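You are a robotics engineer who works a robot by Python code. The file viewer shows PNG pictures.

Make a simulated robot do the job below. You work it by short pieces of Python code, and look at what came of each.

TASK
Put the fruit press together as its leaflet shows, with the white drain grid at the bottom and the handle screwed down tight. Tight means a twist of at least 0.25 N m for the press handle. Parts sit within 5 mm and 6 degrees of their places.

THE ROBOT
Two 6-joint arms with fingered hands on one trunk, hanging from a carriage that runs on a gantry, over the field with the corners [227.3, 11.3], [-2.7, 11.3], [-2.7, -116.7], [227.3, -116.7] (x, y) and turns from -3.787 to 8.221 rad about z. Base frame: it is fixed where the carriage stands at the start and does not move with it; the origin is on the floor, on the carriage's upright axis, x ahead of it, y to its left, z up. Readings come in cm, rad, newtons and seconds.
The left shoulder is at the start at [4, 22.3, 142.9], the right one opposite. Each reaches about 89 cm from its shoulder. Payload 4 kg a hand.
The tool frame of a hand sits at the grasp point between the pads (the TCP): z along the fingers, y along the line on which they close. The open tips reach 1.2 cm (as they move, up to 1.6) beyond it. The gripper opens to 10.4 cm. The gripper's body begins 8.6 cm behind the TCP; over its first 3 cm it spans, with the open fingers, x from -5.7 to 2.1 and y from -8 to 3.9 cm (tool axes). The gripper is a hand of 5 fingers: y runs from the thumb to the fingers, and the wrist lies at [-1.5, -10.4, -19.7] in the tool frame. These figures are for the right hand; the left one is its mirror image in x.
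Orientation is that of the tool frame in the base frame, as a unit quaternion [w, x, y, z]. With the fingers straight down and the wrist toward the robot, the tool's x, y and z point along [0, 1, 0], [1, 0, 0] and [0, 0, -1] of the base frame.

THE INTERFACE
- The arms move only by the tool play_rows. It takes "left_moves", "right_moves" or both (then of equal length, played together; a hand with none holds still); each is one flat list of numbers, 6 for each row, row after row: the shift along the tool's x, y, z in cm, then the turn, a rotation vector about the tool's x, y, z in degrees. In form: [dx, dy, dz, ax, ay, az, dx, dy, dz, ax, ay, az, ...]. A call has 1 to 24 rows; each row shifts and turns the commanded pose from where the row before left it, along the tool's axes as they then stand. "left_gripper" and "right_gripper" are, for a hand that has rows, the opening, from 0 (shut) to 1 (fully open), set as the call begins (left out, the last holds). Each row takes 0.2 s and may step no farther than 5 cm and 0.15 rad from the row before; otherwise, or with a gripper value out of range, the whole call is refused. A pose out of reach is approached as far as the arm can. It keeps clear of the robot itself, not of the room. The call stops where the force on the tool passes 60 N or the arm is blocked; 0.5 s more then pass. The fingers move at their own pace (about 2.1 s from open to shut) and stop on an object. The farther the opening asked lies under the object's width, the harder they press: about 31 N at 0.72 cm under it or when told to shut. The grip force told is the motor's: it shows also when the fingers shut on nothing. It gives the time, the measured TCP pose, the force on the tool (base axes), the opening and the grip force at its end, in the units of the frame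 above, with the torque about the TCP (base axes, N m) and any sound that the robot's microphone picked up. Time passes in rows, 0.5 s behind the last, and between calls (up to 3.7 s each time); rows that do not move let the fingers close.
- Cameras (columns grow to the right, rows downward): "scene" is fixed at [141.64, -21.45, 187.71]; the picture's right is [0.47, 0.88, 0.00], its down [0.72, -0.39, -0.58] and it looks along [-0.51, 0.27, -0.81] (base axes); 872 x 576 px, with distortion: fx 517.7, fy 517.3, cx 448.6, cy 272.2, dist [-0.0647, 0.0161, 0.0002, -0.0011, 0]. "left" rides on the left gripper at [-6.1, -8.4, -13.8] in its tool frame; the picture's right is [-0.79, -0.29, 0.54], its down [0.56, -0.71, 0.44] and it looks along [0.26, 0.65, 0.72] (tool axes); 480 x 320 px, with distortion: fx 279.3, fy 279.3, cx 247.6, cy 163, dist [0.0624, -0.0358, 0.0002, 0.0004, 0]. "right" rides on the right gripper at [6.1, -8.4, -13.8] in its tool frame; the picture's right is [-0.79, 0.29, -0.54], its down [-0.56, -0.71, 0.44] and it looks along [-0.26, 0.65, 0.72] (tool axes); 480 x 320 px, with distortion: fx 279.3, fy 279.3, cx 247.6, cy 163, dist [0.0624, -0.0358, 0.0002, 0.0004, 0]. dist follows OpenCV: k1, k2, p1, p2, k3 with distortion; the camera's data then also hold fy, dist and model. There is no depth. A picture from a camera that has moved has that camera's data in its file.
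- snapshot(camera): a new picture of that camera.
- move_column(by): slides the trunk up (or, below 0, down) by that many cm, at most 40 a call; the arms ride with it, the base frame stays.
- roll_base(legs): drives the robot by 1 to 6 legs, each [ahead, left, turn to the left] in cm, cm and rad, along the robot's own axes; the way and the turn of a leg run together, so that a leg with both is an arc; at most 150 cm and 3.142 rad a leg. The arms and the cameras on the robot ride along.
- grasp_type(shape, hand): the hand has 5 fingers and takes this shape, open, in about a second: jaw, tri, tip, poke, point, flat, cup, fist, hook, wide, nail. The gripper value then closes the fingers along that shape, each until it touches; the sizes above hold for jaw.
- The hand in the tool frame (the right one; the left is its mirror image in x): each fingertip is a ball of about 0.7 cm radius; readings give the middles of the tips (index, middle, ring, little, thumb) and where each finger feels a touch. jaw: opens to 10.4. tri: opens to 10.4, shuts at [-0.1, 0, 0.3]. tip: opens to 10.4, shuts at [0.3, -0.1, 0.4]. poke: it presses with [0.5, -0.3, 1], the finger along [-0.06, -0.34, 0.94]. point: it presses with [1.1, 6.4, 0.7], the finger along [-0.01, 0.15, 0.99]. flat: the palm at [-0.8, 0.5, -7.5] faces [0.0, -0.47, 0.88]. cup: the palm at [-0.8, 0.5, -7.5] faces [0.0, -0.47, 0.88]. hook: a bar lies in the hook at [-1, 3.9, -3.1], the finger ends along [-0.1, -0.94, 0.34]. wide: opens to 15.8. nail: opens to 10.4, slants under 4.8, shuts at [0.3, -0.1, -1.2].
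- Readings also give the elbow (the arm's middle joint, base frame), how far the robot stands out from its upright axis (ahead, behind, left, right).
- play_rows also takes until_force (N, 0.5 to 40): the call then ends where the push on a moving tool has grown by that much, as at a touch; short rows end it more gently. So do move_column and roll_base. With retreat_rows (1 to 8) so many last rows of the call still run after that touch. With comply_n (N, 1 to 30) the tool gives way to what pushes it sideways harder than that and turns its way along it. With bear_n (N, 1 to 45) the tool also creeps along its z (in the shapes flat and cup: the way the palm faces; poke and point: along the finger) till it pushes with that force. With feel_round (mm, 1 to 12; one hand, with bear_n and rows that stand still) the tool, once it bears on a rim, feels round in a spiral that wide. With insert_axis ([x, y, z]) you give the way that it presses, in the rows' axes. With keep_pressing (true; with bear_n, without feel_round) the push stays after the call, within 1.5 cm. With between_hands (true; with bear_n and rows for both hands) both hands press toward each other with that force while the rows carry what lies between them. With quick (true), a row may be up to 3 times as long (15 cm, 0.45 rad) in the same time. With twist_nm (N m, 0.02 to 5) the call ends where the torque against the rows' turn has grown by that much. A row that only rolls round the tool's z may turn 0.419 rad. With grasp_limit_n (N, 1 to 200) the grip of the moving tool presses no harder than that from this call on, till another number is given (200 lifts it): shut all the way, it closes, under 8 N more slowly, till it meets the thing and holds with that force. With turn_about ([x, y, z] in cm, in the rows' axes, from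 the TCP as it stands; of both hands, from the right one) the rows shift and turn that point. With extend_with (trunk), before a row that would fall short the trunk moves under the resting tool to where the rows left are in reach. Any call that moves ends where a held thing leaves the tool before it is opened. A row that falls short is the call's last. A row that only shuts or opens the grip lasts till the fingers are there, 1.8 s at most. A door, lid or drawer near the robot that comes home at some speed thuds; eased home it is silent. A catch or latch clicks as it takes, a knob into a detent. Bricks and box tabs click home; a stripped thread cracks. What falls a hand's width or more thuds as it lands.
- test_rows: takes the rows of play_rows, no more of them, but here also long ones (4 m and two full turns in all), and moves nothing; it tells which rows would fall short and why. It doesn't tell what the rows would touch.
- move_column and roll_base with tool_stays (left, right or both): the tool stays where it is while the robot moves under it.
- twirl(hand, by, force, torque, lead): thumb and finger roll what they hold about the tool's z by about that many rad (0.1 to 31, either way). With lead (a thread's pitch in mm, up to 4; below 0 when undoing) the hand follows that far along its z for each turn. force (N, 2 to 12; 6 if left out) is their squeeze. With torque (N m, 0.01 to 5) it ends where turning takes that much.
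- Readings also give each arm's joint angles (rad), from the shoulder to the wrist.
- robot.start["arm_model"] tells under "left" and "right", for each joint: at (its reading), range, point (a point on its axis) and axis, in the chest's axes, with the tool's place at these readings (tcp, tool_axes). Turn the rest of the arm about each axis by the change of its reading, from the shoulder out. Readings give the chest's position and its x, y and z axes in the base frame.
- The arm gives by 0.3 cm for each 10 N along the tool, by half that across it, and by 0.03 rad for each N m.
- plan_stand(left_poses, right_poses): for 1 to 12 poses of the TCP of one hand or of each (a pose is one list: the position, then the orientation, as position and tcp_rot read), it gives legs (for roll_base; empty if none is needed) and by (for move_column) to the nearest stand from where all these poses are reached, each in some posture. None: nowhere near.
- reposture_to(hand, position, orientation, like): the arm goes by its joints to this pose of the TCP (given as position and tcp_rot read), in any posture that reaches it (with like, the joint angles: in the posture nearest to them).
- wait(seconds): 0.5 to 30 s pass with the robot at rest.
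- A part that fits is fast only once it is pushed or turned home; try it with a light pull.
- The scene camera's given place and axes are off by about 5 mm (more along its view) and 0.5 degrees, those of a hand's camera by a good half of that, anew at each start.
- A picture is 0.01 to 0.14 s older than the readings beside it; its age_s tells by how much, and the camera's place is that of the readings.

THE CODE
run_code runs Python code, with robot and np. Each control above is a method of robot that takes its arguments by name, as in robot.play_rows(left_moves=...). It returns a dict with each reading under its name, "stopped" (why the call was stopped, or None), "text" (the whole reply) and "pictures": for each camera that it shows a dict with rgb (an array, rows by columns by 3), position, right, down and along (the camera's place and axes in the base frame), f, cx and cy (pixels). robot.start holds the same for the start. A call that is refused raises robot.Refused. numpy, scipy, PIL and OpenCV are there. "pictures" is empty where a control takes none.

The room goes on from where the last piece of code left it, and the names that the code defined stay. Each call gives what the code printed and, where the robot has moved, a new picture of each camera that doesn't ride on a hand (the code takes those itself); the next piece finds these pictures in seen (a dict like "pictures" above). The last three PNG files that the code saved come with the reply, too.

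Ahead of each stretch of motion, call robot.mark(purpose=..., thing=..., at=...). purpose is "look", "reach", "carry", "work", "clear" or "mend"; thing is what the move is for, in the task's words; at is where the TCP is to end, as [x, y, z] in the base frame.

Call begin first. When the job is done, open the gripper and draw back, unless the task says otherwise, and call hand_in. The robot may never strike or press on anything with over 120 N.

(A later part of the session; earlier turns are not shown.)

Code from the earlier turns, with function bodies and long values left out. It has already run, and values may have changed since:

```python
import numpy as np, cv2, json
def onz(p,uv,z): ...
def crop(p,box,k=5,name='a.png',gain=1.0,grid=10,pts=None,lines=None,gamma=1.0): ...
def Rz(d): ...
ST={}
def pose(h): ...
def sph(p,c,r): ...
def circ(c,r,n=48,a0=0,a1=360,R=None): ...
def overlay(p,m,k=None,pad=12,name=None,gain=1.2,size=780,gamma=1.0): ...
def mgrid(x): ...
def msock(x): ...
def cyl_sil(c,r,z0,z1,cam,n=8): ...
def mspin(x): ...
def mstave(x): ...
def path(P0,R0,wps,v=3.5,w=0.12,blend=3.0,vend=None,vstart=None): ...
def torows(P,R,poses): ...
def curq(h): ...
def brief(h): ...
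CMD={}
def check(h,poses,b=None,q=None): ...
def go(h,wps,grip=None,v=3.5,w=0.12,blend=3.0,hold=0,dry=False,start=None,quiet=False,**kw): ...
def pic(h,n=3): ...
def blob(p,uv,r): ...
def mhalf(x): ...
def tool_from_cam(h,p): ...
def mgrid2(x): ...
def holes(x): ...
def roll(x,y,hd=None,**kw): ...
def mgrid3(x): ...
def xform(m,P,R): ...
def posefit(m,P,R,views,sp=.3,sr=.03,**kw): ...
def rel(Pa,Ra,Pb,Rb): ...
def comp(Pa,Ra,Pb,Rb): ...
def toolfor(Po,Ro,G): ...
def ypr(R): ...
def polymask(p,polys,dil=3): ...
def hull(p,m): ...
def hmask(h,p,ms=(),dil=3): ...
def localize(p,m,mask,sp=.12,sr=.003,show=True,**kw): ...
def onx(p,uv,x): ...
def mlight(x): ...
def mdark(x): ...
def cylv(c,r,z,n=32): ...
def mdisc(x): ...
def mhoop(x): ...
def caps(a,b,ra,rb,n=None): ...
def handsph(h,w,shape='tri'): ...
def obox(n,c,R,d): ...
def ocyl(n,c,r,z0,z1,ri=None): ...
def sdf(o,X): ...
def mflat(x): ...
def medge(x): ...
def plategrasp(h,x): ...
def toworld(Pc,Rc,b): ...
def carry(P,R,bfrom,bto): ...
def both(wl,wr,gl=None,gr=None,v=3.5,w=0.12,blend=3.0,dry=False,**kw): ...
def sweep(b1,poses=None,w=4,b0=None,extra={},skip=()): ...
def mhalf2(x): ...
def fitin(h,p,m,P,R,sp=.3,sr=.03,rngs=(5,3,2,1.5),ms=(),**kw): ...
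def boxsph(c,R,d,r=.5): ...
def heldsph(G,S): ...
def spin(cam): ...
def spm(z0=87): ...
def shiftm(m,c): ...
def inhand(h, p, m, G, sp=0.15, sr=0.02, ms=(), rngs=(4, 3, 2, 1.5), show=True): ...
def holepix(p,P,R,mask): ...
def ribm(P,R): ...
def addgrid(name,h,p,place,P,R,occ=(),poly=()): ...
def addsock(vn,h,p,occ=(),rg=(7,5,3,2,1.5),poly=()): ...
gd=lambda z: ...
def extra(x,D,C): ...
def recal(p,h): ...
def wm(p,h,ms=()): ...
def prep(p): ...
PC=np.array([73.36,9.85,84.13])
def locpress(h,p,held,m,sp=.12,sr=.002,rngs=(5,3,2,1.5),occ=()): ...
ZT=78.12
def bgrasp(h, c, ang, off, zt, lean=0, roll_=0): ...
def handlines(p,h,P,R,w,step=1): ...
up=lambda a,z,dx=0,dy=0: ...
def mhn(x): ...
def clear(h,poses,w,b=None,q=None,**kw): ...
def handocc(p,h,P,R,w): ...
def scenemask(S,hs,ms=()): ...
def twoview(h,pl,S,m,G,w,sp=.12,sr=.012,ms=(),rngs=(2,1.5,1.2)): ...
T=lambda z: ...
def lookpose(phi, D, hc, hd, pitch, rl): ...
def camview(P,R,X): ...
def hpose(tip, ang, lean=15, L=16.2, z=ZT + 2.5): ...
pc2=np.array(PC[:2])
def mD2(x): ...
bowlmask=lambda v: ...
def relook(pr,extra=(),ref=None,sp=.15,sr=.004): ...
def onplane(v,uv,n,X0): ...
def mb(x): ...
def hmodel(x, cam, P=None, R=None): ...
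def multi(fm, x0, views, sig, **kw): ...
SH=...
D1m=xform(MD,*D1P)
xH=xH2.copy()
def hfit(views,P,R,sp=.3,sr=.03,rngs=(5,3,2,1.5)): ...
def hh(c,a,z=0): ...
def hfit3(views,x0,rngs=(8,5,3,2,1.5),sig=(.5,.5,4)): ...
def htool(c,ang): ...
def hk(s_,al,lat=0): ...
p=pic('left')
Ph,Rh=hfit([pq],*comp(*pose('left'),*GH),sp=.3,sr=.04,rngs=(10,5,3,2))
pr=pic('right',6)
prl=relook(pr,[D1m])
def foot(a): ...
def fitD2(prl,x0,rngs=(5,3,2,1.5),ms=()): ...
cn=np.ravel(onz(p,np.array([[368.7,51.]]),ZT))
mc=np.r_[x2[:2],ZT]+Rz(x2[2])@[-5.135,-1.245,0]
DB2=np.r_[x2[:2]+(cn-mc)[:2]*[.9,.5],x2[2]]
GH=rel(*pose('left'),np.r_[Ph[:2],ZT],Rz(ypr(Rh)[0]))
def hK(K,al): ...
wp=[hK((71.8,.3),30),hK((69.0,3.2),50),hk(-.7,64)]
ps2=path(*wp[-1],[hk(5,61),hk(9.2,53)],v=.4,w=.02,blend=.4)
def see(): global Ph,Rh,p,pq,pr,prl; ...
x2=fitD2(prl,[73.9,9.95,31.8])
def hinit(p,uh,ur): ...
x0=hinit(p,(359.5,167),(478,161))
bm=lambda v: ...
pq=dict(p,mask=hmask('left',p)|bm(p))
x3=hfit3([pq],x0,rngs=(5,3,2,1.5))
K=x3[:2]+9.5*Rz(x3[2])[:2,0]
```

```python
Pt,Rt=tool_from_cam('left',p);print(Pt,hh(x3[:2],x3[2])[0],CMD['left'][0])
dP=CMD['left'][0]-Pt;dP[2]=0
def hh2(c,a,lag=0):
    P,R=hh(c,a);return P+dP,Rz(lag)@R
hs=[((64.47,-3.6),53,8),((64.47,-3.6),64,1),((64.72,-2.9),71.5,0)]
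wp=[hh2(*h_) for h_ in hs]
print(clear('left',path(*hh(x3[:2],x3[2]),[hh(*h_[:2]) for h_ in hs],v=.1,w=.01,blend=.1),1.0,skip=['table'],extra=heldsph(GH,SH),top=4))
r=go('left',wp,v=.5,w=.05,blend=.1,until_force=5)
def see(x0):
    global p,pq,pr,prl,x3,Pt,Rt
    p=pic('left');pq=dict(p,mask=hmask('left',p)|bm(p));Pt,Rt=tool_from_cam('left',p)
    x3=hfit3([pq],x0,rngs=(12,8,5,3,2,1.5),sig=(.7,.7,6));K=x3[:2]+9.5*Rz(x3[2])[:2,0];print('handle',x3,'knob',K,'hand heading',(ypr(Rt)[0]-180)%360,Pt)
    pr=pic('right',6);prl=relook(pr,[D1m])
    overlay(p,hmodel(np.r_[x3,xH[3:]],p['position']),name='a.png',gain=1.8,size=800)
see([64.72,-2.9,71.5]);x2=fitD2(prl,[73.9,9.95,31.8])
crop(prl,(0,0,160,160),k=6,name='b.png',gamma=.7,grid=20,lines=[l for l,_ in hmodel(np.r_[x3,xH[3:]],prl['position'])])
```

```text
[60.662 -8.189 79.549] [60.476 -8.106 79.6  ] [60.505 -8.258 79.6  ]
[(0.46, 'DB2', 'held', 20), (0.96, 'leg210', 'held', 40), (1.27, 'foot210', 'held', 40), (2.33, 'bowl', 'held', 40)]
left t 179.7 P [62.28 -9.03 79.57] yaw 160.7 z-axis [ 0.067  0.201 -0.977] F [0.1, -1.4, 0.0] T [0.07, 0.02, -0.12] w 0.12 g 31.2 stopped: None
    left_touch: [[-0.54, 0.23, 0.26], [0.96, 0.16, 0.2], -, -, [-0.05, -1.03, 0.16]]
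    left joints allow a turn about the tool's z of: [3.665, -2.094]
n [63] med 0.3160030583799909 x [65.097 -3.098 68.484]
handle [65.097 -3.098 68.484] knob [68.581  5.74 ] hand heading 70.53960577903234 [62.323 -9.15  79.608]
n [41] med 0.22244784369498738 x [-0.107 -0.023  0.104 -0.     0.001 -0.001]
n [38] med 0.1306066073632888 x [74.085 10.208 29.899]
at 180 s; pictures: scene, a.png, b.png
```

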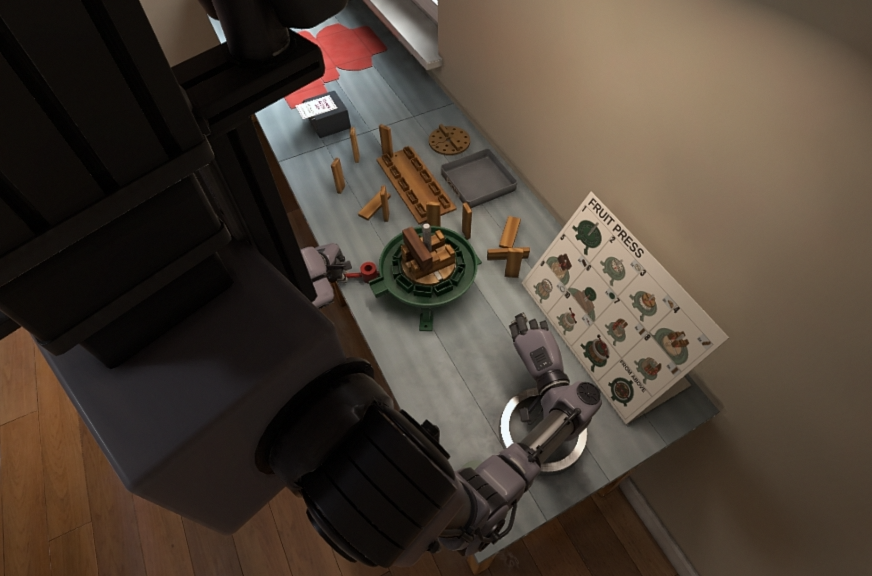

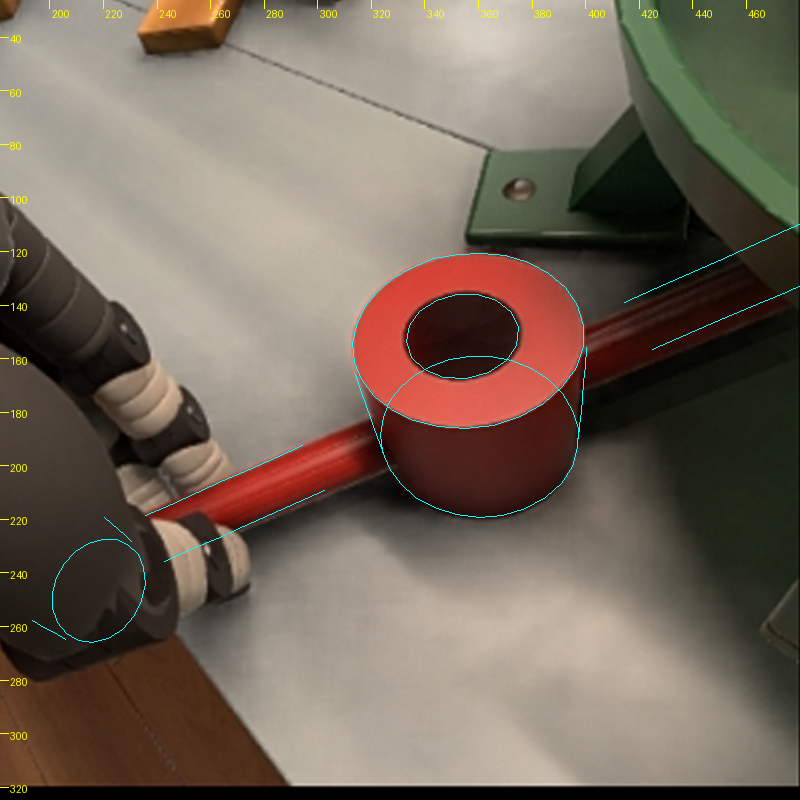

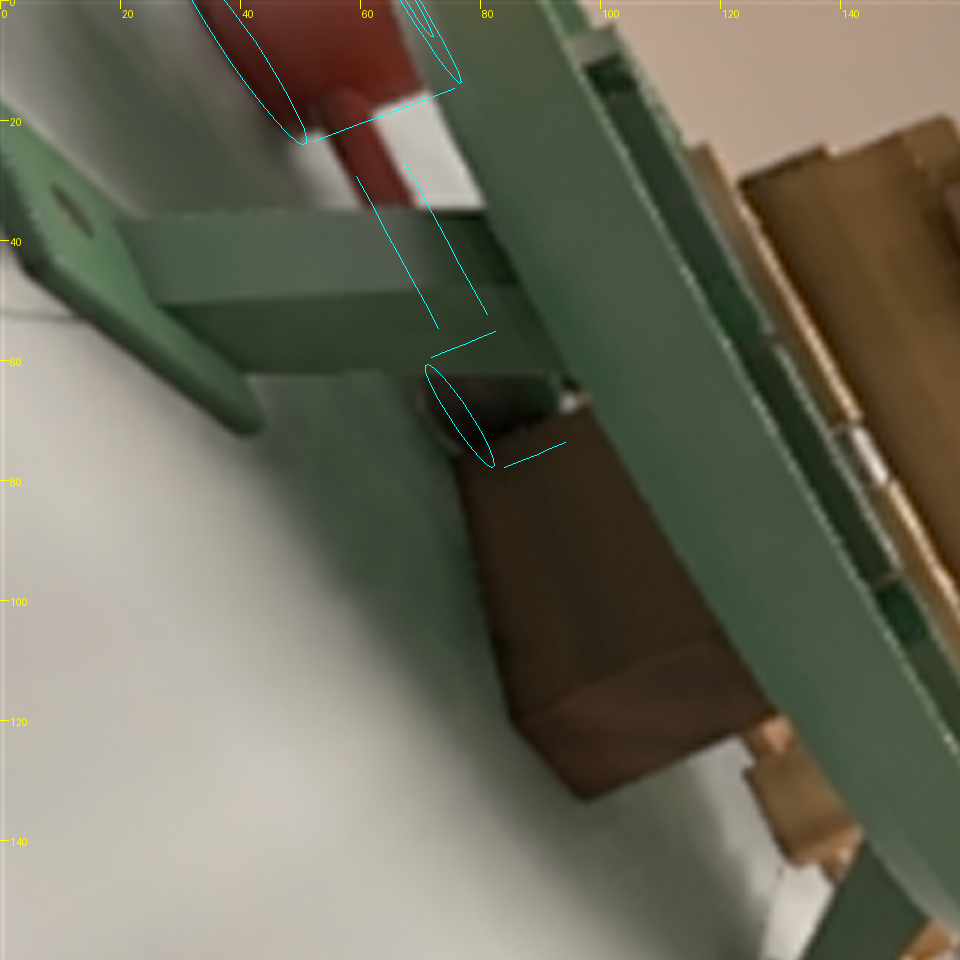

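```python
DB2=np.r_[x2[0]-.3,x2[1]-.02,x2[2]]
GH=rel(*CMD['left'],np.r_[x3[:2],ZT],Rz(x3[2]))
def tract(hub,al,dirn,S,ds=.25):
    K=np.array(hub)+9.5*Rz(al)[:2,0];o=[]
    for s_ in np.arange(ds,S+1e-6,ds):
        a=dirn+2*np.degrees(np.arctan(np.tan(np.radians(al-dirn)/2)*np.exp(-s_/9.5)))
        o.append((K+s_*Rz(dirn)[:2,0]-9.5*Rz(a)[:2,0],a))
    return o
al=74.8;K=x3[:2]+9.5*Rz(al)[:2,0];u=Rz(DB2[2])[:2,0];n=Rz(DB2[2])[:2,1]
lat=(K-DB2[:2])@n;ct=DB2[:2]-5.135*u+lat*n;dirn=np.degrees(np.arctan2(*(DB2[:2]-ct)[::-1]));gap=(ct-K)@u-1.33;print(lat,gap,dirn)
T=tract(x3[:2],al,dirn,5.0,1.0)
wp=[hh(x3[:2],al)]+[hh(*t_) for t_ in T]
Tf=tract(x3[:2],al,dirn,10.5,.5)
print(clear('left',[hh(*t_) for t_ in Tf],1.0,skip=['table','DB2'],extra=heldsph(GH,SH),top=5),Tf[-1],check('left',[hh(*t_) for t_ in Tf]))
robot.mark(purpose='work',thing='second dark block (push it out from under the press with the handle)',at=list(np.round(hh(*Tf[-1])[0],1)))
r=go('left',wp,v=.5,w=.05,blend=.1,until_force=6)
see([*T[-1][0],T[-1][1]])
d_=(5-gap)*Rz(dirn)[:2,0]
x2=fitD2(prl,[DB2[0]+d_[0]+.3,DB2[1]+d_[1],DB2[2]],rngs=(10,6,3,2,1.5))
crop(prl,(0,0,200,200),k=5,name='b.png',gamma=.7,grid=20,lines=[l for l,_ in hmodel(np.r_[x3,xH[3:]],prl['position'])+mD2(x2)])
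```

```text
-0.48033545883921974 0.9602184394731808 35.24294410306591
[(-0.05, 'rim', 'index', 20), (0.25, 'bowl2', 'index', 20), (0.61, 'leg210', 'index', 20), (0.79, 'foot210', 'held', 11), (0.85, 'bowl', 'index', 20)] (array([69.908,  4.978]), np.float64(48.82361672214906)) (True, (np.float64(0.48), np.float64(0.3), array([-0.085,  0.081,  1.363, -0.211, -0.643,  0.804])))
left t 183.0 P [62.73 -4.61 79.57] yaw 151.6 z-axis [ 0.099  0.191 -0.977] F [-0.3, -1.3, 0.6] T [0.04, 0.02, 0.08] w 0.12 g 31.1 stopped: None
    left_touch: [[-0.74, 0.17, 0.36], [0.92, 0.0, 0.17], -, -, [-0.1, -0.96, 0.17]]
    left joints allow a turn about the tool's z of: [3.316, -2.443]
n [16] med 0.14484427538612182 x [66.608  0.692 56.326]
handle [66.608  0.692 56.326] knob [71.876  8.598] hand heading 61.60165204275097 [63.008 -4.645 79.471]
n [45] med 0.2575588374878124 x [-0.108 -0.039  0.107 -0.002  0.001 -0.001]
n [37] med 0.18533332782379044 x [77.289 12.7   34.421]
at 183 s; pictures: scene, a.png, b.png
```

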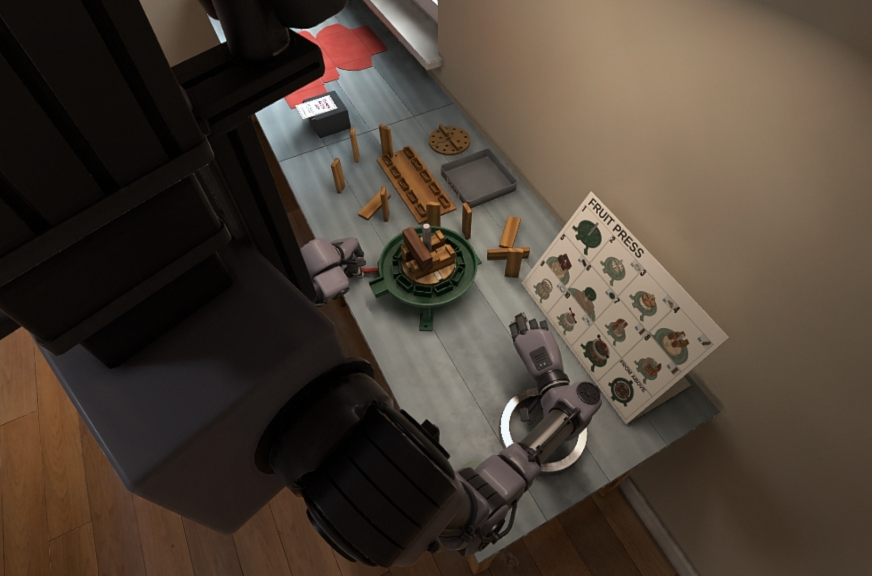

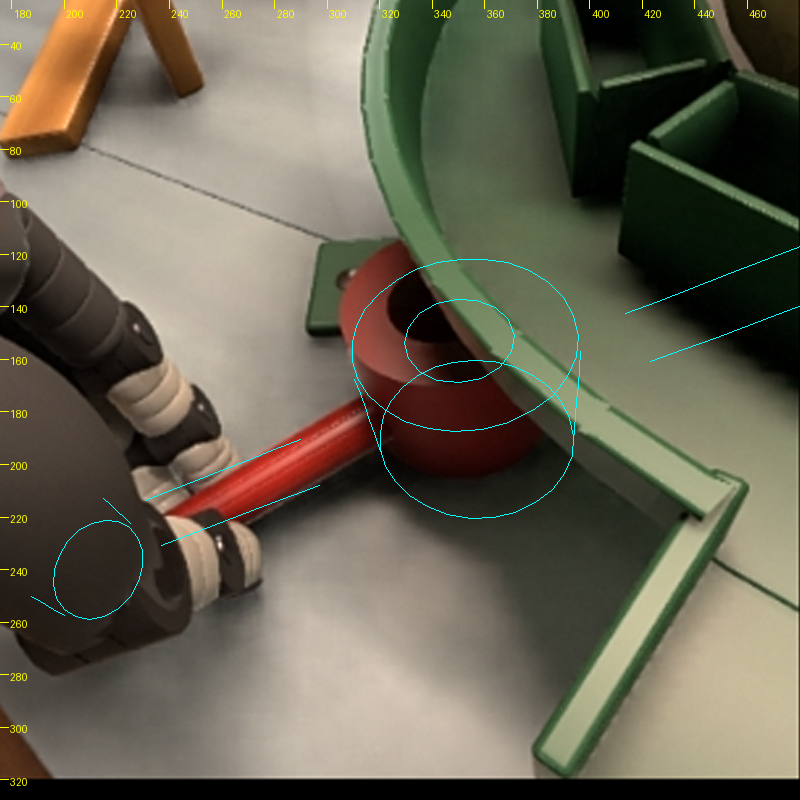

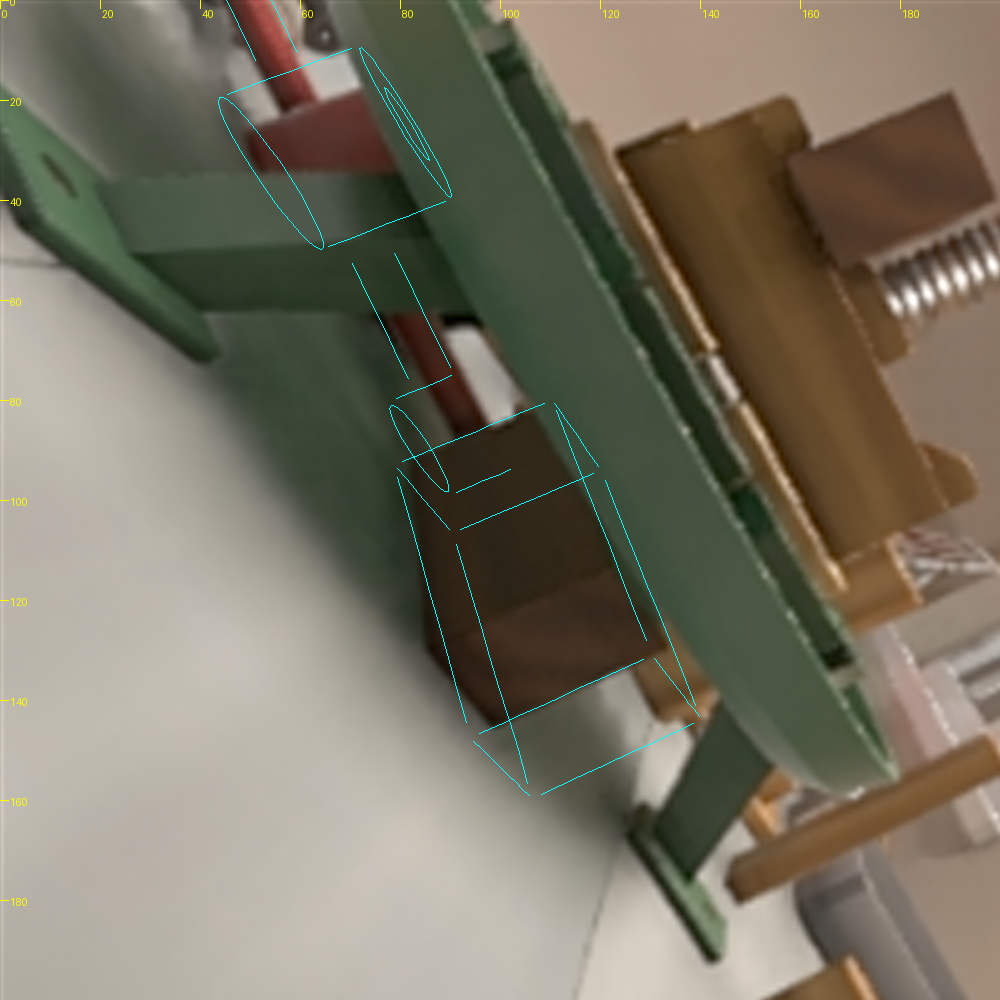

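```python
def D2init(prl,uv):
    Xc=onz(prl,np.array(uv,float),ZT);d=Xc[1]-Xc[0];c=(Xc[0]+Xc[2])/2;return [c[0],c[1],np.degrees(np.arctan2(d[1],d[0]))]
x2=fitD2(prl,D2init(prl,[[79,92],[85.5,130],[98.5,145]]),rngs=(3,2,1.5))
x0=hinit(p,(343,138),(245,220));x0[2]+=180;print(x0)
x3=hfit3([pq],x0,rngs=(4,3,2,1.5),sig=(.7,.7,6));K=x3[:2]+9.5*Rz(x3[2])[:2,0];print(x3,K)
u=Rz(x2[2])[:2,0];n=Rz(x2[2])[:2,1];print('knob rel block',(K-x2[:2])@u,(K-x2[:2])@n)
overlay(p,hmodel(np.r_[x3,xH[3:]],p['position']),name='a.png',gain=1.8,size=800)
crop(prl,(0,0,200,200),k=5,name='b.png',gamma=.7,grid=20,lines=[l for l,_ in hmodel(np.r_[x3,xH[3:]],prl['position'])+mD2(x2)])
```

```text
n [41] med 0.12217929811052824 x [75.993 11.795 21.859]
[np.float64(65.82702820687774), np.float64(1.3149501624104127), np.float64(65.65445487248144)]
n [36] med 0.3618988989216404 x [65.799  1.303 68.835]
[65.799  1.303 68.835] [69.229 10.162]
knob rel block -6.885953932956452 1.0027241960036697
at 183 s; pictures: a.png, b.png
```

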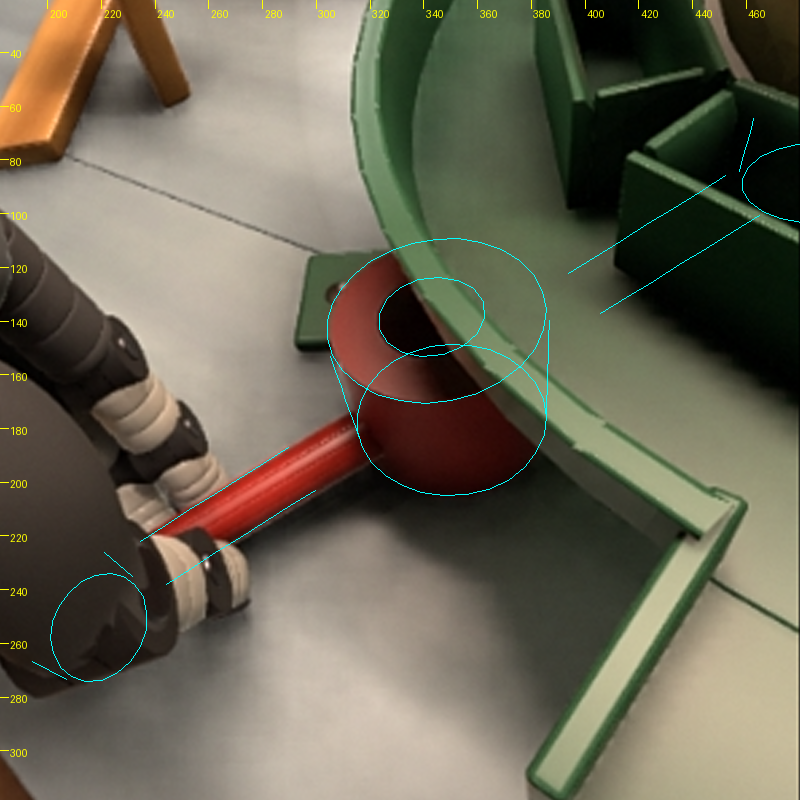

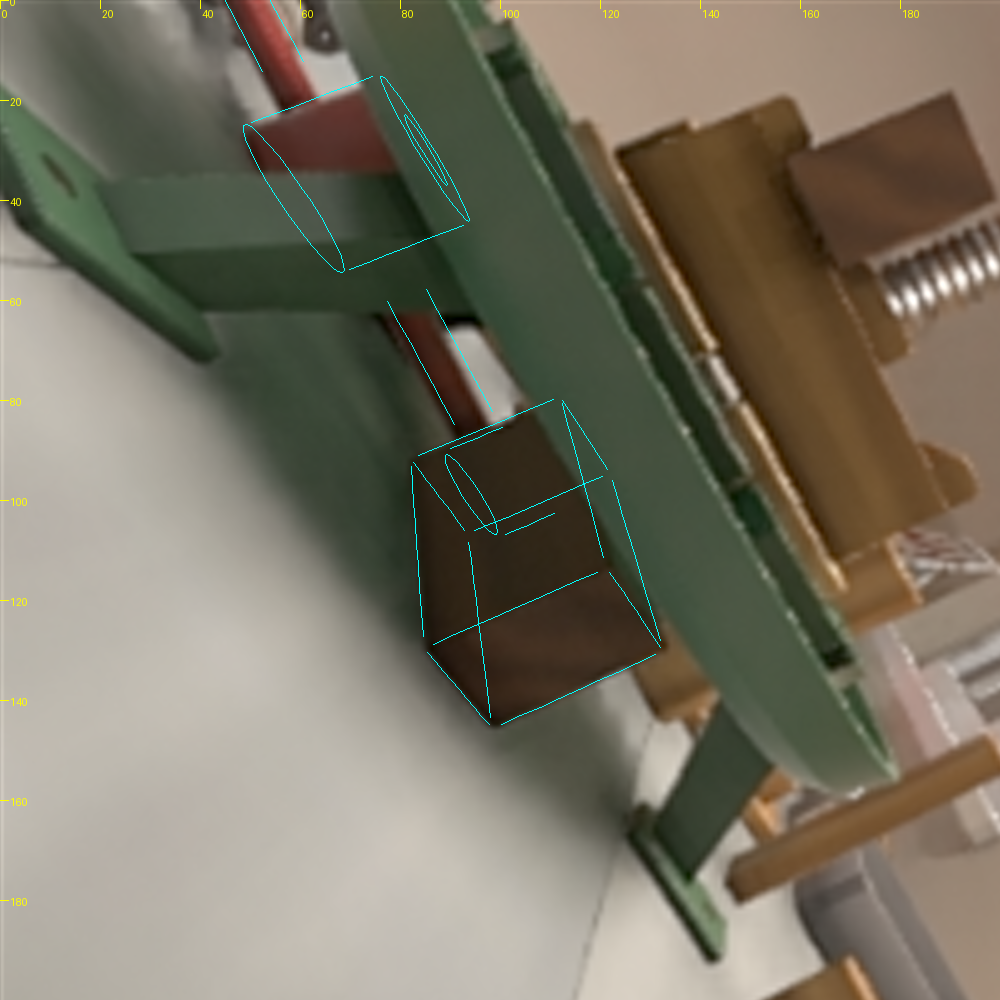

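```python
DB2=np.r_[x2[0]-.3,x2[1]-.02,x2[2]]
GH=rel(*CMD['left'],np.r_[x3[:2],ZT],Rz(x3[2]))
def hh3(c,a,lead=0):
    P,R=hh(c,a);return P,Rz(-lead)@R
def plan(hub0,K0,K1,hdir,n=8):
    o=[];e=Rz(hdir)[:2,0]
    for t_ in np.linspace(0,1,n+1)[1:]:
        K=K0+(np.array(K1)-K0)*t_;d=K-hub0;b=d@e;s_=b-np.sqrt(b*b-d@d+9.5**2);hub=hub0+s_*e
        o.append((hub,np.degrees(np.arctan2(*(K-hub)[::-1]))))
    return o
T=plan(x3[:2],K,(75.9,11.7),41)
for t_ in T:print(t_,hh(*t_)[0][:2],np.linalg.norm(hh(*t_)[0][:2]-pc2).round(2))
wp=[hh3(*t_,3) for t_ in T]
print(clear('left',wp,1.0,skip=['table','DB2'],top=4),clear('left',[hh(*t_) for t_ in T],1.0,skip=['table','DB2'],extra=heldsph(GH,SH),top=4))
r=go('left',wp[:4],v=.4,w=.05,blend=.1,until_force=6)
p=pic('left');pq=dict(p,mask=hmask('left',p)|bm(p));Pt,Rt=tool_from_cam('left',p);pr=pic('right',6);prl=relook(pr,[D1m])
crop(p,(180,60,480,300),k=3.5,name='a.png',gamma=.7,grid=20,lines=[l for l,_ in hmodel(np.r_[T[3][0],T[3][1],xH[3:]],p['position'])])
crop(prl,(0,0,200,200),k=5,name='b.png',gamma=.7,grid=20,lines=[l for l,_ in hmodel(np.r_[T[3][0],T[3][1],xH[3:]],prl['position'])])
```

```text
(array([66.218,  1.667]), np.float64(66.12651082529798)) [63.097 -4.202] 17.4
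(array([66.654,  2.046]), np.float64(63.476516423606306)) [63.266 -3.672] 16.87
(array([67.107,  2.44 ]), np.float64(60.876330754791816)) [63.462 -3.119] 16.31
(array([67.575,  2.847]), np.float64(58.31815751407831)) [63.686 -2.544] 15.72
(array([68.058,  3.266]), np.float64(55.79514185485964)) [63.935 -1.947] 15.1
(array([68.555,  3.698]), np.float64(53.30115769706813)) [64.209 -1.331] 14.45
(array([69.066,  4.143]), np.float64(50.83064211421096)) [64.508 -0.695] 13.77
(array([69.59 ,  4.598]), np.float64(48.378462917344336)) [64.829 -0.04 ] 13.06
[(-0.29, 'rim', 'index', 7), (-0.02, 'bowl2', 'index', 7), (0.55, 'bowl', 'index', 7), (0.69, 'leg210', 'index', 7)] [(-0.13, 'rim', 'index', 7), (0.0, 'foot210', 'held', 0), (0.14, 'bowl2', 'index', 7), (0.36, 'leg210', 'held', 4)]
left t 185.0 P [63.53 -2.34 79.58] yaw 138.3 z-axis [ 0.141  0.163 -0.977] F [-1.9, 0.5, 0.4] T [0.01, 0.0, 0.17] w 0.12 g 31.0 stopped: None
    left_touch: [[-0.64, 0.31, 0.2], [0.89, -0.01, 0.21], -, -, [-0.02, -1.0, 0.22]]
    left joints allow a turn about the tool's z of: [2.269, -2.793]
n [41] med 0.20674349469058503 x [-0.125 -0.036  0.084 -0.001  0.002 -0.002]
at 185 s; pictures: scene, a.png, b.png
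```

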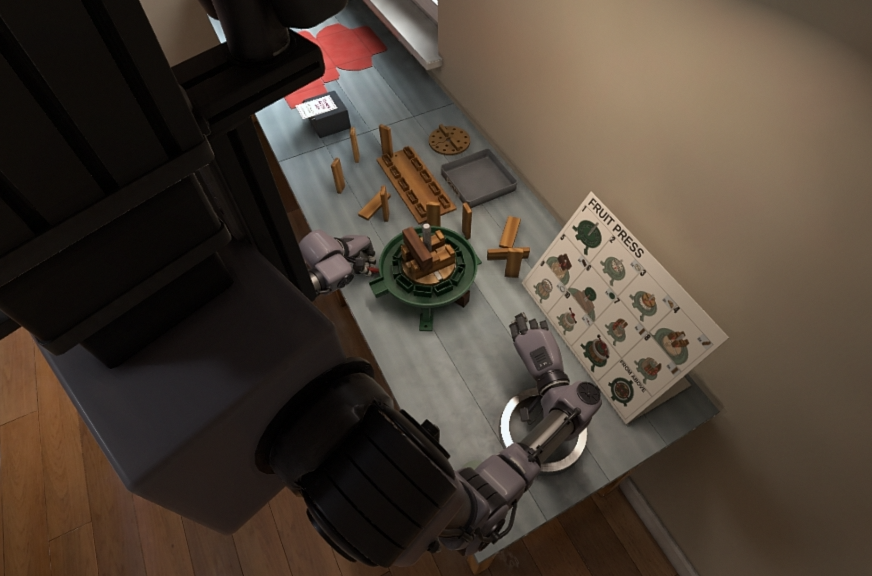

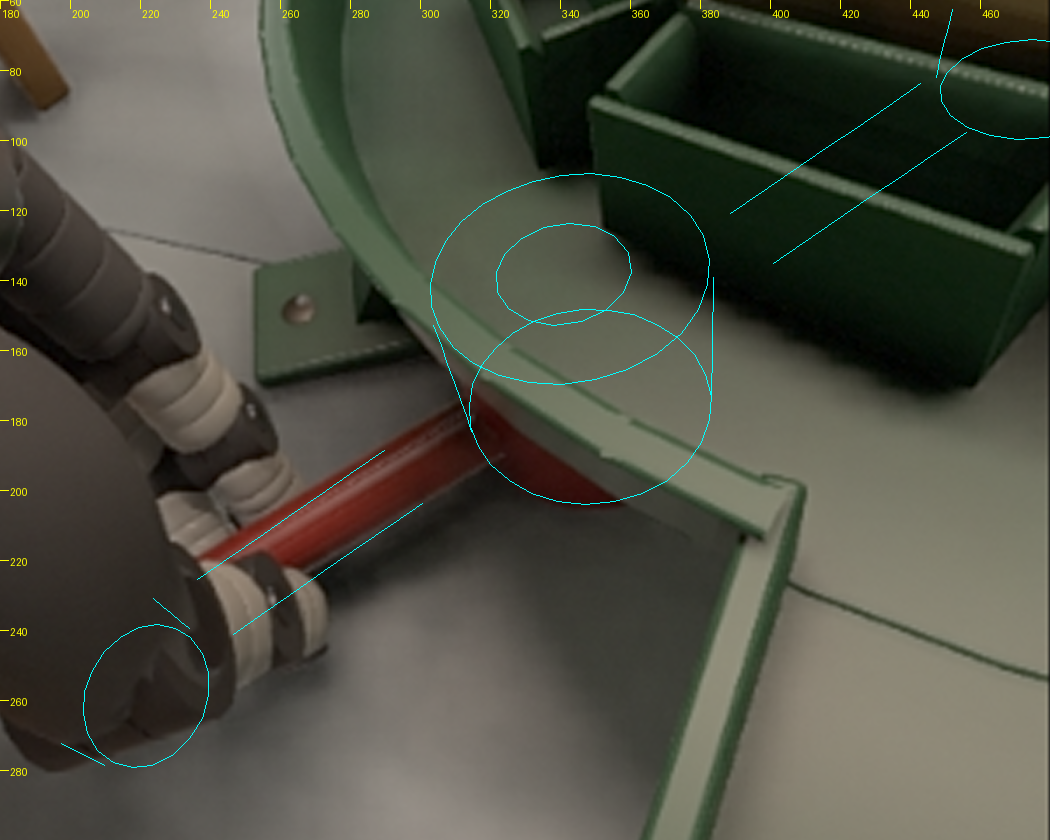

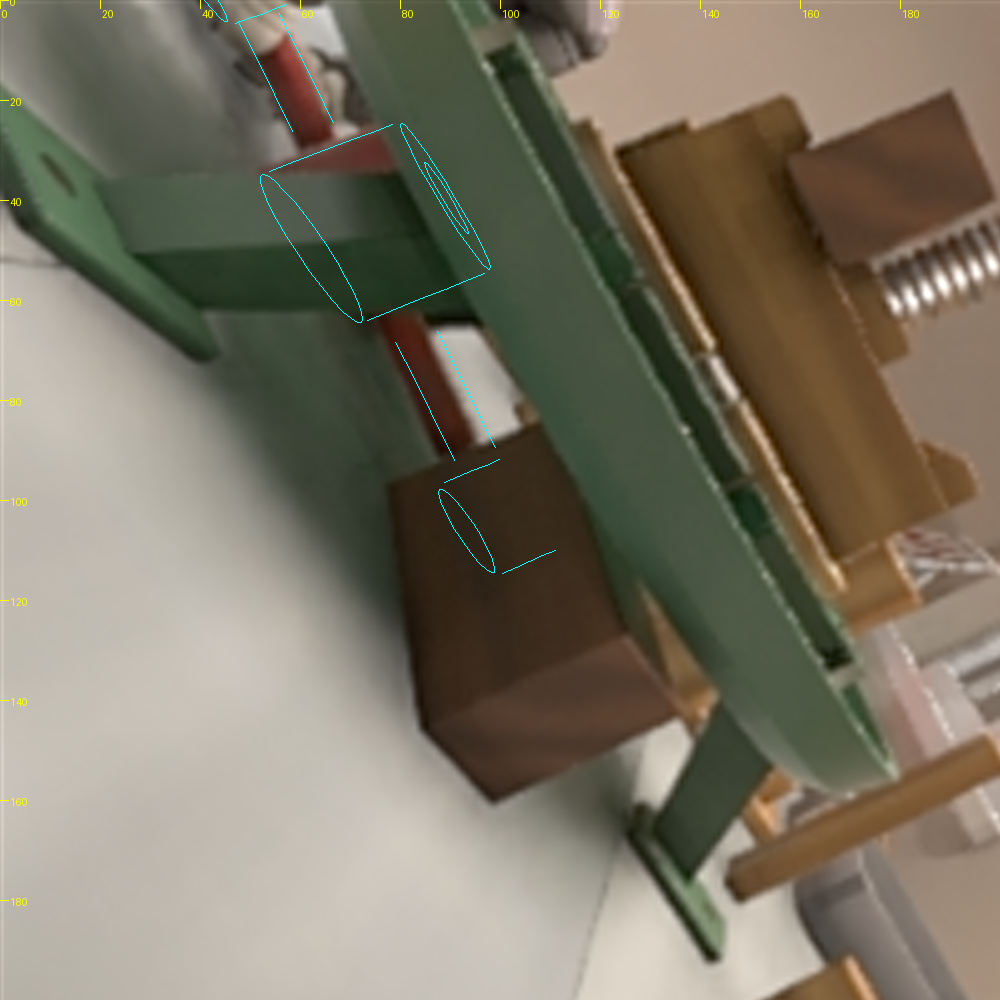

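```python
x2=fitD2(prl,D2init(prl,[[77.5,97],[84.5,146],[98.5,160.5]]),rngs=(3,2,1.5))
x3=hfit3([pq,dict(prl,mask=bm(prl)|polymask(prl,[hull(prl,mD2(x2))],1))],[*T[3][0],T[3][1]-2],rngs=(5,3,2,1.5),sig=(.4,.4,4));K=x3[:2]+9.5*Rz(x3[2])[:2,0];print(x3,K,Pt,CMD['left'][0])
u=Rz(x2[2])[:2,0];n=Rz(x2[2])[:2,1];print('knob rel block',(K-x2[:2])@u,(K-x2[:2])@n,'far end r',np.linalg.norm(x2[:2]+5.135*u-pc2))
print(clear('left',[(Pt,Rt)],.9,skip=['table'],top=4))
for d in(2,2.3,2.6):
  for dirn in(55,62,70):
    for ro in(-4,-8):print(d,dirn,ro,clear('left',[(Pt+d*Rz(dirn)[:,0],Rz(ro)@Rt)],.9,skip=['table'],top=3))
s=pic('scene');crop(s,(420,270,500,330),k=12,name='a.png',gamma=.7,lines=[l for l,_ in mD2(x2)])
```

```text
n [48] med 0.13386624236915187 x [79.665 12.478 25.842]
n [10, 28] med 0.5957372322304809 x [68.091  2.835 51.071]
[68.091  2.835 51.071] [74.06  10.225] [63.637 -2.391 79.63 ] [63.686 -2.544 79.6  ]
knob rel block -6.026622818946475 0.41567179827820333 far end r 11.961309475042519
[(2.09, 'foot210', 'index', 0), (2.61, 'rim', 'index', 0), (2.9, 'bowl2', 'index', 0), (3.19, 'leg210', 'index', 0)]
2 55 -4 [(0.51, 'rim', 'index', 0), (0.8, 'bowl2', 'index', 0), (1.37, 'bowl', 'index', 0)]
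2 55 -8 [(0.31, 'rim', 'index', 0), (0.59, 'bowl2', 'index', 0), (1.15, 'bowl', 'index', 0)]
2 62 -4 [(0.59, 'rim', 'index', 0), (0.88, 'bowl2', 'index', 0), (1.32, 'foot210', 'index', 0)]
2 62 -8 [(0.39, 'rim', 'index', 0), (0.67, 'bowl2', 'index', 0), (1.24, 'bowl', 'index', 0)]
2 70 -4 [(0.73, 'rim', 'index', 0), (1.02, 'bowl2', 'index', 0), (1.17, 'foot210', 'index', 0)]
2 70 -8 [(0.52, 'rim', 'index', 0), (0.8, 'bowl2', 'index', 0), (1.13, 'foot210', 'middle', 0)]
2.3 55 -4 [(0.24, 'rim', 'index', 0), (0.51, 'bowl2', 'index', 0), (1.09, 'bowl', 'index', 0)]
2.3 55 -8 [(0.04, 'rim', 'index', 0), (0.3, 'bowl2', 'index', 0), (0.87, 'bowl', 'index', 0)]
2.3 62 -4 [(0.33, 'rim', 'index', 0), (0.62, 'bowl2', 'index', 0), (1.13, 'leg210', 'index', 0)]
2.3 62 -8 [(0.13, 'rim', 'index', 0), (0.4, 'bowl2', 'index', 0), (0.97, 'bowl', 'index', 0)]
2.3 70 -4 [(0.49, 'rim', 'index', 0), (0.78, 'bowl2', 'index', 0), (1.02, 'foot210', 'index', 0)]
2.3 70 -8 [(0.28, 'rim', 'index', 0), (0.56, 'bowl2', 'index', 0), (0.95, 'leg210', 'index', 0)]
2.6 55 -4 [(-0.04, 'rim', 'index', 0), (0.23, 'bowl2', 'index', 0), (0.8, 'bowl', 'index', 0)]
2.6 55 -8 [(-0.25, 'rim', 'index', 0), (0.02, 'bowl2', 'index', 0), (0.58, 'bowl', 'index', 0)]
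2.6 62 -4 [(0.07, 'rim', 'index', 0), (0.35, 'bowl2', 'index', 0), (0.88, 'leg210', 'index', 0)]
2.6 62 -8 [(-0.13, 'rim', 'index', 0), (0.13, 'bowl2', 'index', 0), (0.7, 'bowl', 'index', 0)]
2.6 70 -4 [(0.25, 'rim', 'index', 0), (0.53, 'bowl2', 'index', 0), (0.75, 'leg210', 'index', 0)]
2.6 70 -8 [(0.05, 'rim', 'index', 0), (0.32, 'bowl2', 'index', 0), (0.68, 'leg210', 'index', 0)]
at 185 s; pictures: a.png
```

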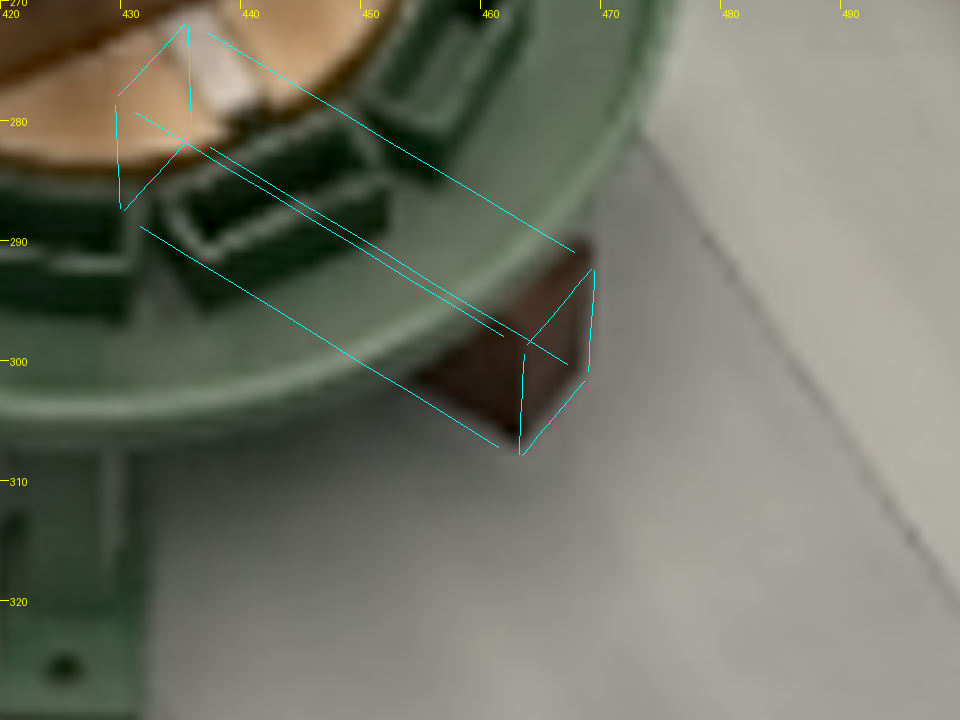

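```python
def D2grasp(x,off,h,lean):return bgrasp('right',np.array(x[:2]),x[2],off,ZT+h,lean)
for rf in(13.9,14.3):
  c=pc2+Rz(24)[:2,0]*(rf-5.135);x=[c[0],c[1],26]
  for lean in(25,32,40):
    for h in(2.4,2.8,3.1):
      for off in(3.7,4.0):
        g=D2grasp(x,off,h,lean);c1=clear('right',[g],3.6,skip=['DB2'],top=2)
        G=rel(*g,np.r_[c,ZT],Rz(26));pl=toolfor(np.array([PC[0],12.47,90.3]),np.eye(3),G)
        c2=clear('right',[pl],3.1,top=2)
        mid=G[1].T@(np.array([-1,0,.37])-G[0])
        print(rf,lean,h,off,c1,c2[0],'middle tip to end',round(5.135-mid[0],2))
```

```text
13.9 25 2.4 3.7 [(0.41, 'rim', 'index', 0), (0.56, 'bowl2', 'index', 0)] (-0.18, 'D1', 'thumb', 0) middle tip to end 0.69
13.9 25 2.4 4.0 [(0.68, 'rim', 'index', 0), (0.83, 'bowl2', 'index', 0)] (-0.18, 'D1', 'thumb', 0) middle tip to end 0.39
13.9 25 2.8 3.7 [(0.29, 'rim', 'index', 0), (0.43, 'bowl2', 'index', 0)] (-0.04, 'D1', 'thumb', 0) middle tip to end 0.69
13.9 25 2.8 4.0 [(0.55, 'rim', 'index', 0), (0.69, 'bowl2', 'index', 0)] (-0.04, 'D1', 'thumb', 0) middle tip to end 0.39
13.9 25 3.1 3.7 [(0.16, 'rim', 'index', 0), (0.32, 'bowl2', 'index', 0)] (0.03, 'D1', 'thumb', 0) middle tip to end 0.69
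13.9 25 3.1 4.0 [(0.44, 'rim', 'index', 0), (0.6, 'bowl2', 'index', 0)] (0.02, 'D1', 'thumb', 0) middle tip to end 0.39
13.9 32 2.4 3.7 [(0.75, 'rim', 'index', 0), (0.85, 'bowl2', 'index', 0)] (-0.21, 'D1', 'thumb', 0) middle tip to end 0.78
13.9 32 2.4 4.0 [(0.88, 'table', 'middle', 0), (1.02, 'rim', 'index', 0)] (-0.18, 'D1', 'thumb', 0) middle tip to end 0.48
13.9 32 2.8 3.7 [(0.56, 'rim', 'index', 0), (0.65, 'bowl2', 'index', 0)] (-0.1, 'D1', 'thumb', 0) middle tip to end 0.78
13.9 32 2.8 4.0 [(0.83, 'rim', 'index', 0), (0.92, 'bowl2', 'index', 0)] (-0.09, 'D1', 'thumb', 0) middle tip to end 0.48
13.9 32 3.1 3.7 [(0.45, 'rim', 'index', 0), (0.52, 'bowl2', 'index', 0)] (-0.01, 'D1', 'thumb', 0) middle tip to end 0.78
13.9 32 3.1 4.0 [(0.69, 'rim', 'index', 0), (0.76, 'bowl2', 'index', 0)] (-0.01, 'D1', 'thumb', 0) middle tip to end 0.48
13.9 40 2.4 3.7 [(0.8, 'table', 'middle', 0), (1.1, 'bowl2', 'index', 0)] (-0.19, 'D1', 'thumb', 0) middle tip to end 0.91
13.9 40 2.4 4.0 [(0.8, 'table', 'middle', 0), (1.34, 'rim', 'index', 0)] (-0.1, 'D1', 'thumb', 0) middle tip to end 0.61
13.9 40 2.8 3.7 [(0.87, 'bowl2', 'index', 0), (0.88, 'rim', 'index', 0)] (-0.16, 'D1', 'thumb', 0) middle tip to end 0.91
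13.9 40 2.8 4.0 [(1.1, 'rim', 'index', 0), (1.11, 'bowl2', 'index', 0)] (-0.07, 'D1', 'thumb', 0) middle tip to end 0.61
13.9 40 3.1 3.7 [(0.69, 'rim', 'index', 0), (0.7, 'bowl2', 'index', 0)] (-0.04, 'D1', 'thumb', 0) middle tip to end 0.91
13.9 40 3.1 4.0 [(0.94, 'bowl2', 'index', 0), (0.95, 'rim', 'index', 0)] (-0.04, 'D1', 'thumb', 0) middle tip to end 0.61
14.3 25 2.4 3.7 [(0.77, 'rim', 'index', 0), (0.92, 'bowl2', 'index', 0)] (-0.18, 'D1', 'thumb', 0) middle tip to end 0.69
14.3 25 2.4 4.0 [(0.96, 'table', 'middle', 0), (1.04, 'rim', 'index', 0)] (-0.18, 'D1', 'thumb', 0) middle tip to end 0.39
14.3 25 2.8 3.7 [(0.63, 'rim', 'index', 0), (0.78, 'bowl2', 'index', 0)] (-0.04, 'D1', 'thumb', 0) middle tip to end 0.69
14.3 25 2.8 4.0 [(0.9, 'rim', 'index', 0), (1.05, 'bowl2', 'index', 0)] (-0.04, 'D1', 'thumb', 0) middle tip to end 0.39
14.3 25 3.1 3.7 [(0.53, 'rim', 'index', 0), (0.69, 'bowl2', 'index', 0)] (0.03, 'D1', 'thumb', 0) middle tip to end 0.69
14.3 25 3.1 4.0 [(0.81, 'rim', 'index', 0), (0.95, 'bowl2', 'index', 0)] (0.02, 'D1', 'thumb', 0) middle tip to end 0.39
14.3 32 2.4 3.7 [(0.88, 'table', 'middle', 0), (1.1, 'rim', 'index', 0)] (-0.21, 'D1', 'thumb', 0) middle tip to end 0.78
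14.3 32 2.4 4.0 [(0.88, 'table', 'middle', 0), (1.35, 'rim', 'index', 0)] (-0.18, 'D1', 'thumb', 0) middle tip to end 0.48
14.3 32 2.8 3.7 [(0.91, 'rim', 'index', 0), (1.0, 'bowl2', 'index', 0)] (-0.1, 'D1', 'thumb', 0) middle tip to end 0.78
14.3 32 2.8 4.0 [(1.17, 'rim', 'index', 0), (1.25, 'bowl2', 'index', 0)] (-0.09, 'D1', 'thumb', 0) middle tip to end 0.48
14.3 32 3.1 3.7 [(0.77, 'rim', 'index', 0), (0.85, 'bowl2', 'index', 0)] (-0.01, 'D1', 'thumb', 0) middle tip to end 0.78
14.3 32 3.1 4.0 [(1.03, 'rim', 'index', 0), (1.11, 'bowl2', 'index', 0)] (-0.01, 'D1', 'thumb', 0) middle tip to end 0.48
14.3 40 2.4 3.7 [(0.8, 'table', 'middle', 0), (1.42, 'bowl2', 'index', 0)] (-0.19, 'D1', 'thumb', 0) middle tip to end 0.91
14.3 40 2.4 4.0 [(0.8, 'table', 'middle', 0), (1.65, 'bowl2', 'index', 0)] (-0.1, 'D1', 'thumb', 0) middle tip to end 0.61
14.3 40 2.8 3.7 [(1.18, 'bowl2', 'index', 0), (1.18, 'rim', 'index', 0)] (-0.16, 'D1', 'thumb', 0) middle tip to end 0.91
14.3 40 2.8 4.0 [(1.2, 'table', 'middle', 0), (1.43, 'bowl2', 'index', 0)] (-0.07, 'D1', 'thumb', 0) middle tip to end 0.61
14.3 40 3.1 3.7 [(1.01, 'bowl2', 'index', 0), (1.02, 'rim', 'index', 0)] (-0.04, 'D1', 'thumb', 0) middle tip to end 0.91
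14.3 40 3.1 4.0 [(1.25, 'bowl2', 'index', 0), (1.25, 'rim', 'index', 0)] (-0.04, 'D1', 'thumb', 0) middle tip to end 0.61
at 185 s; pictures: none, as the robot has not moved
```

```python
P0,R0=CMD['left']
r=go('left',[(P0+2.35*Rz(66)[:,0]+[-.05,.0,0],Rz(-4.5)@R0)],v=.4,w=.05,until_force=4)
p=pic('left');pq=dict(p,mask=hmask('left',p)|bm(p));Pt,Rt=tool_from_cam('left',p);pr=pic('right',6);prl=relook(pr,[D1m]);s=pic('scene')
print(clear('left',[(Pt,Rt)],.9,skip=['table'],top=4),Pt)
crop(p,(150,60,450,300),k=3.5,name='a.png',gamma=.7,grid=20)
crop(prl,(0,0,220,220),k=5,name='b.png',gamma=.7,grid=20)
```

```text
left t 187.0 P [64.55 -0.38 79.57] yaw 133.7 z-axis [ 0.152  0.151 -0.977] F [-2.2, -0.7, 0.0] T [0.03, 0.0, 0.06] w 0.07 g 31.2 stopped: None
    left_touch: [[-0.68, 0.22, 0.28], [0.88, 0.13, 0.14], -, -, [0.12, -1.01, 0.07]]
    left joints allow a turn about the tool's z of: [2.094, -2.443]
n [44] med 0.22143477534679873 x [-0.064 -0.044  0.094 -0.002  0.001 -0.002]
[(0.33, 'rim', 'index', 0), (0.61, 'bowl2', 'index', 0), (1.02, 'leg210', 'index', 0), (1.05, 'foot210', 'index', 0)] [64.637 -0.305 79.483]
at 187 s; pictures: scene, a.png, b.png
```

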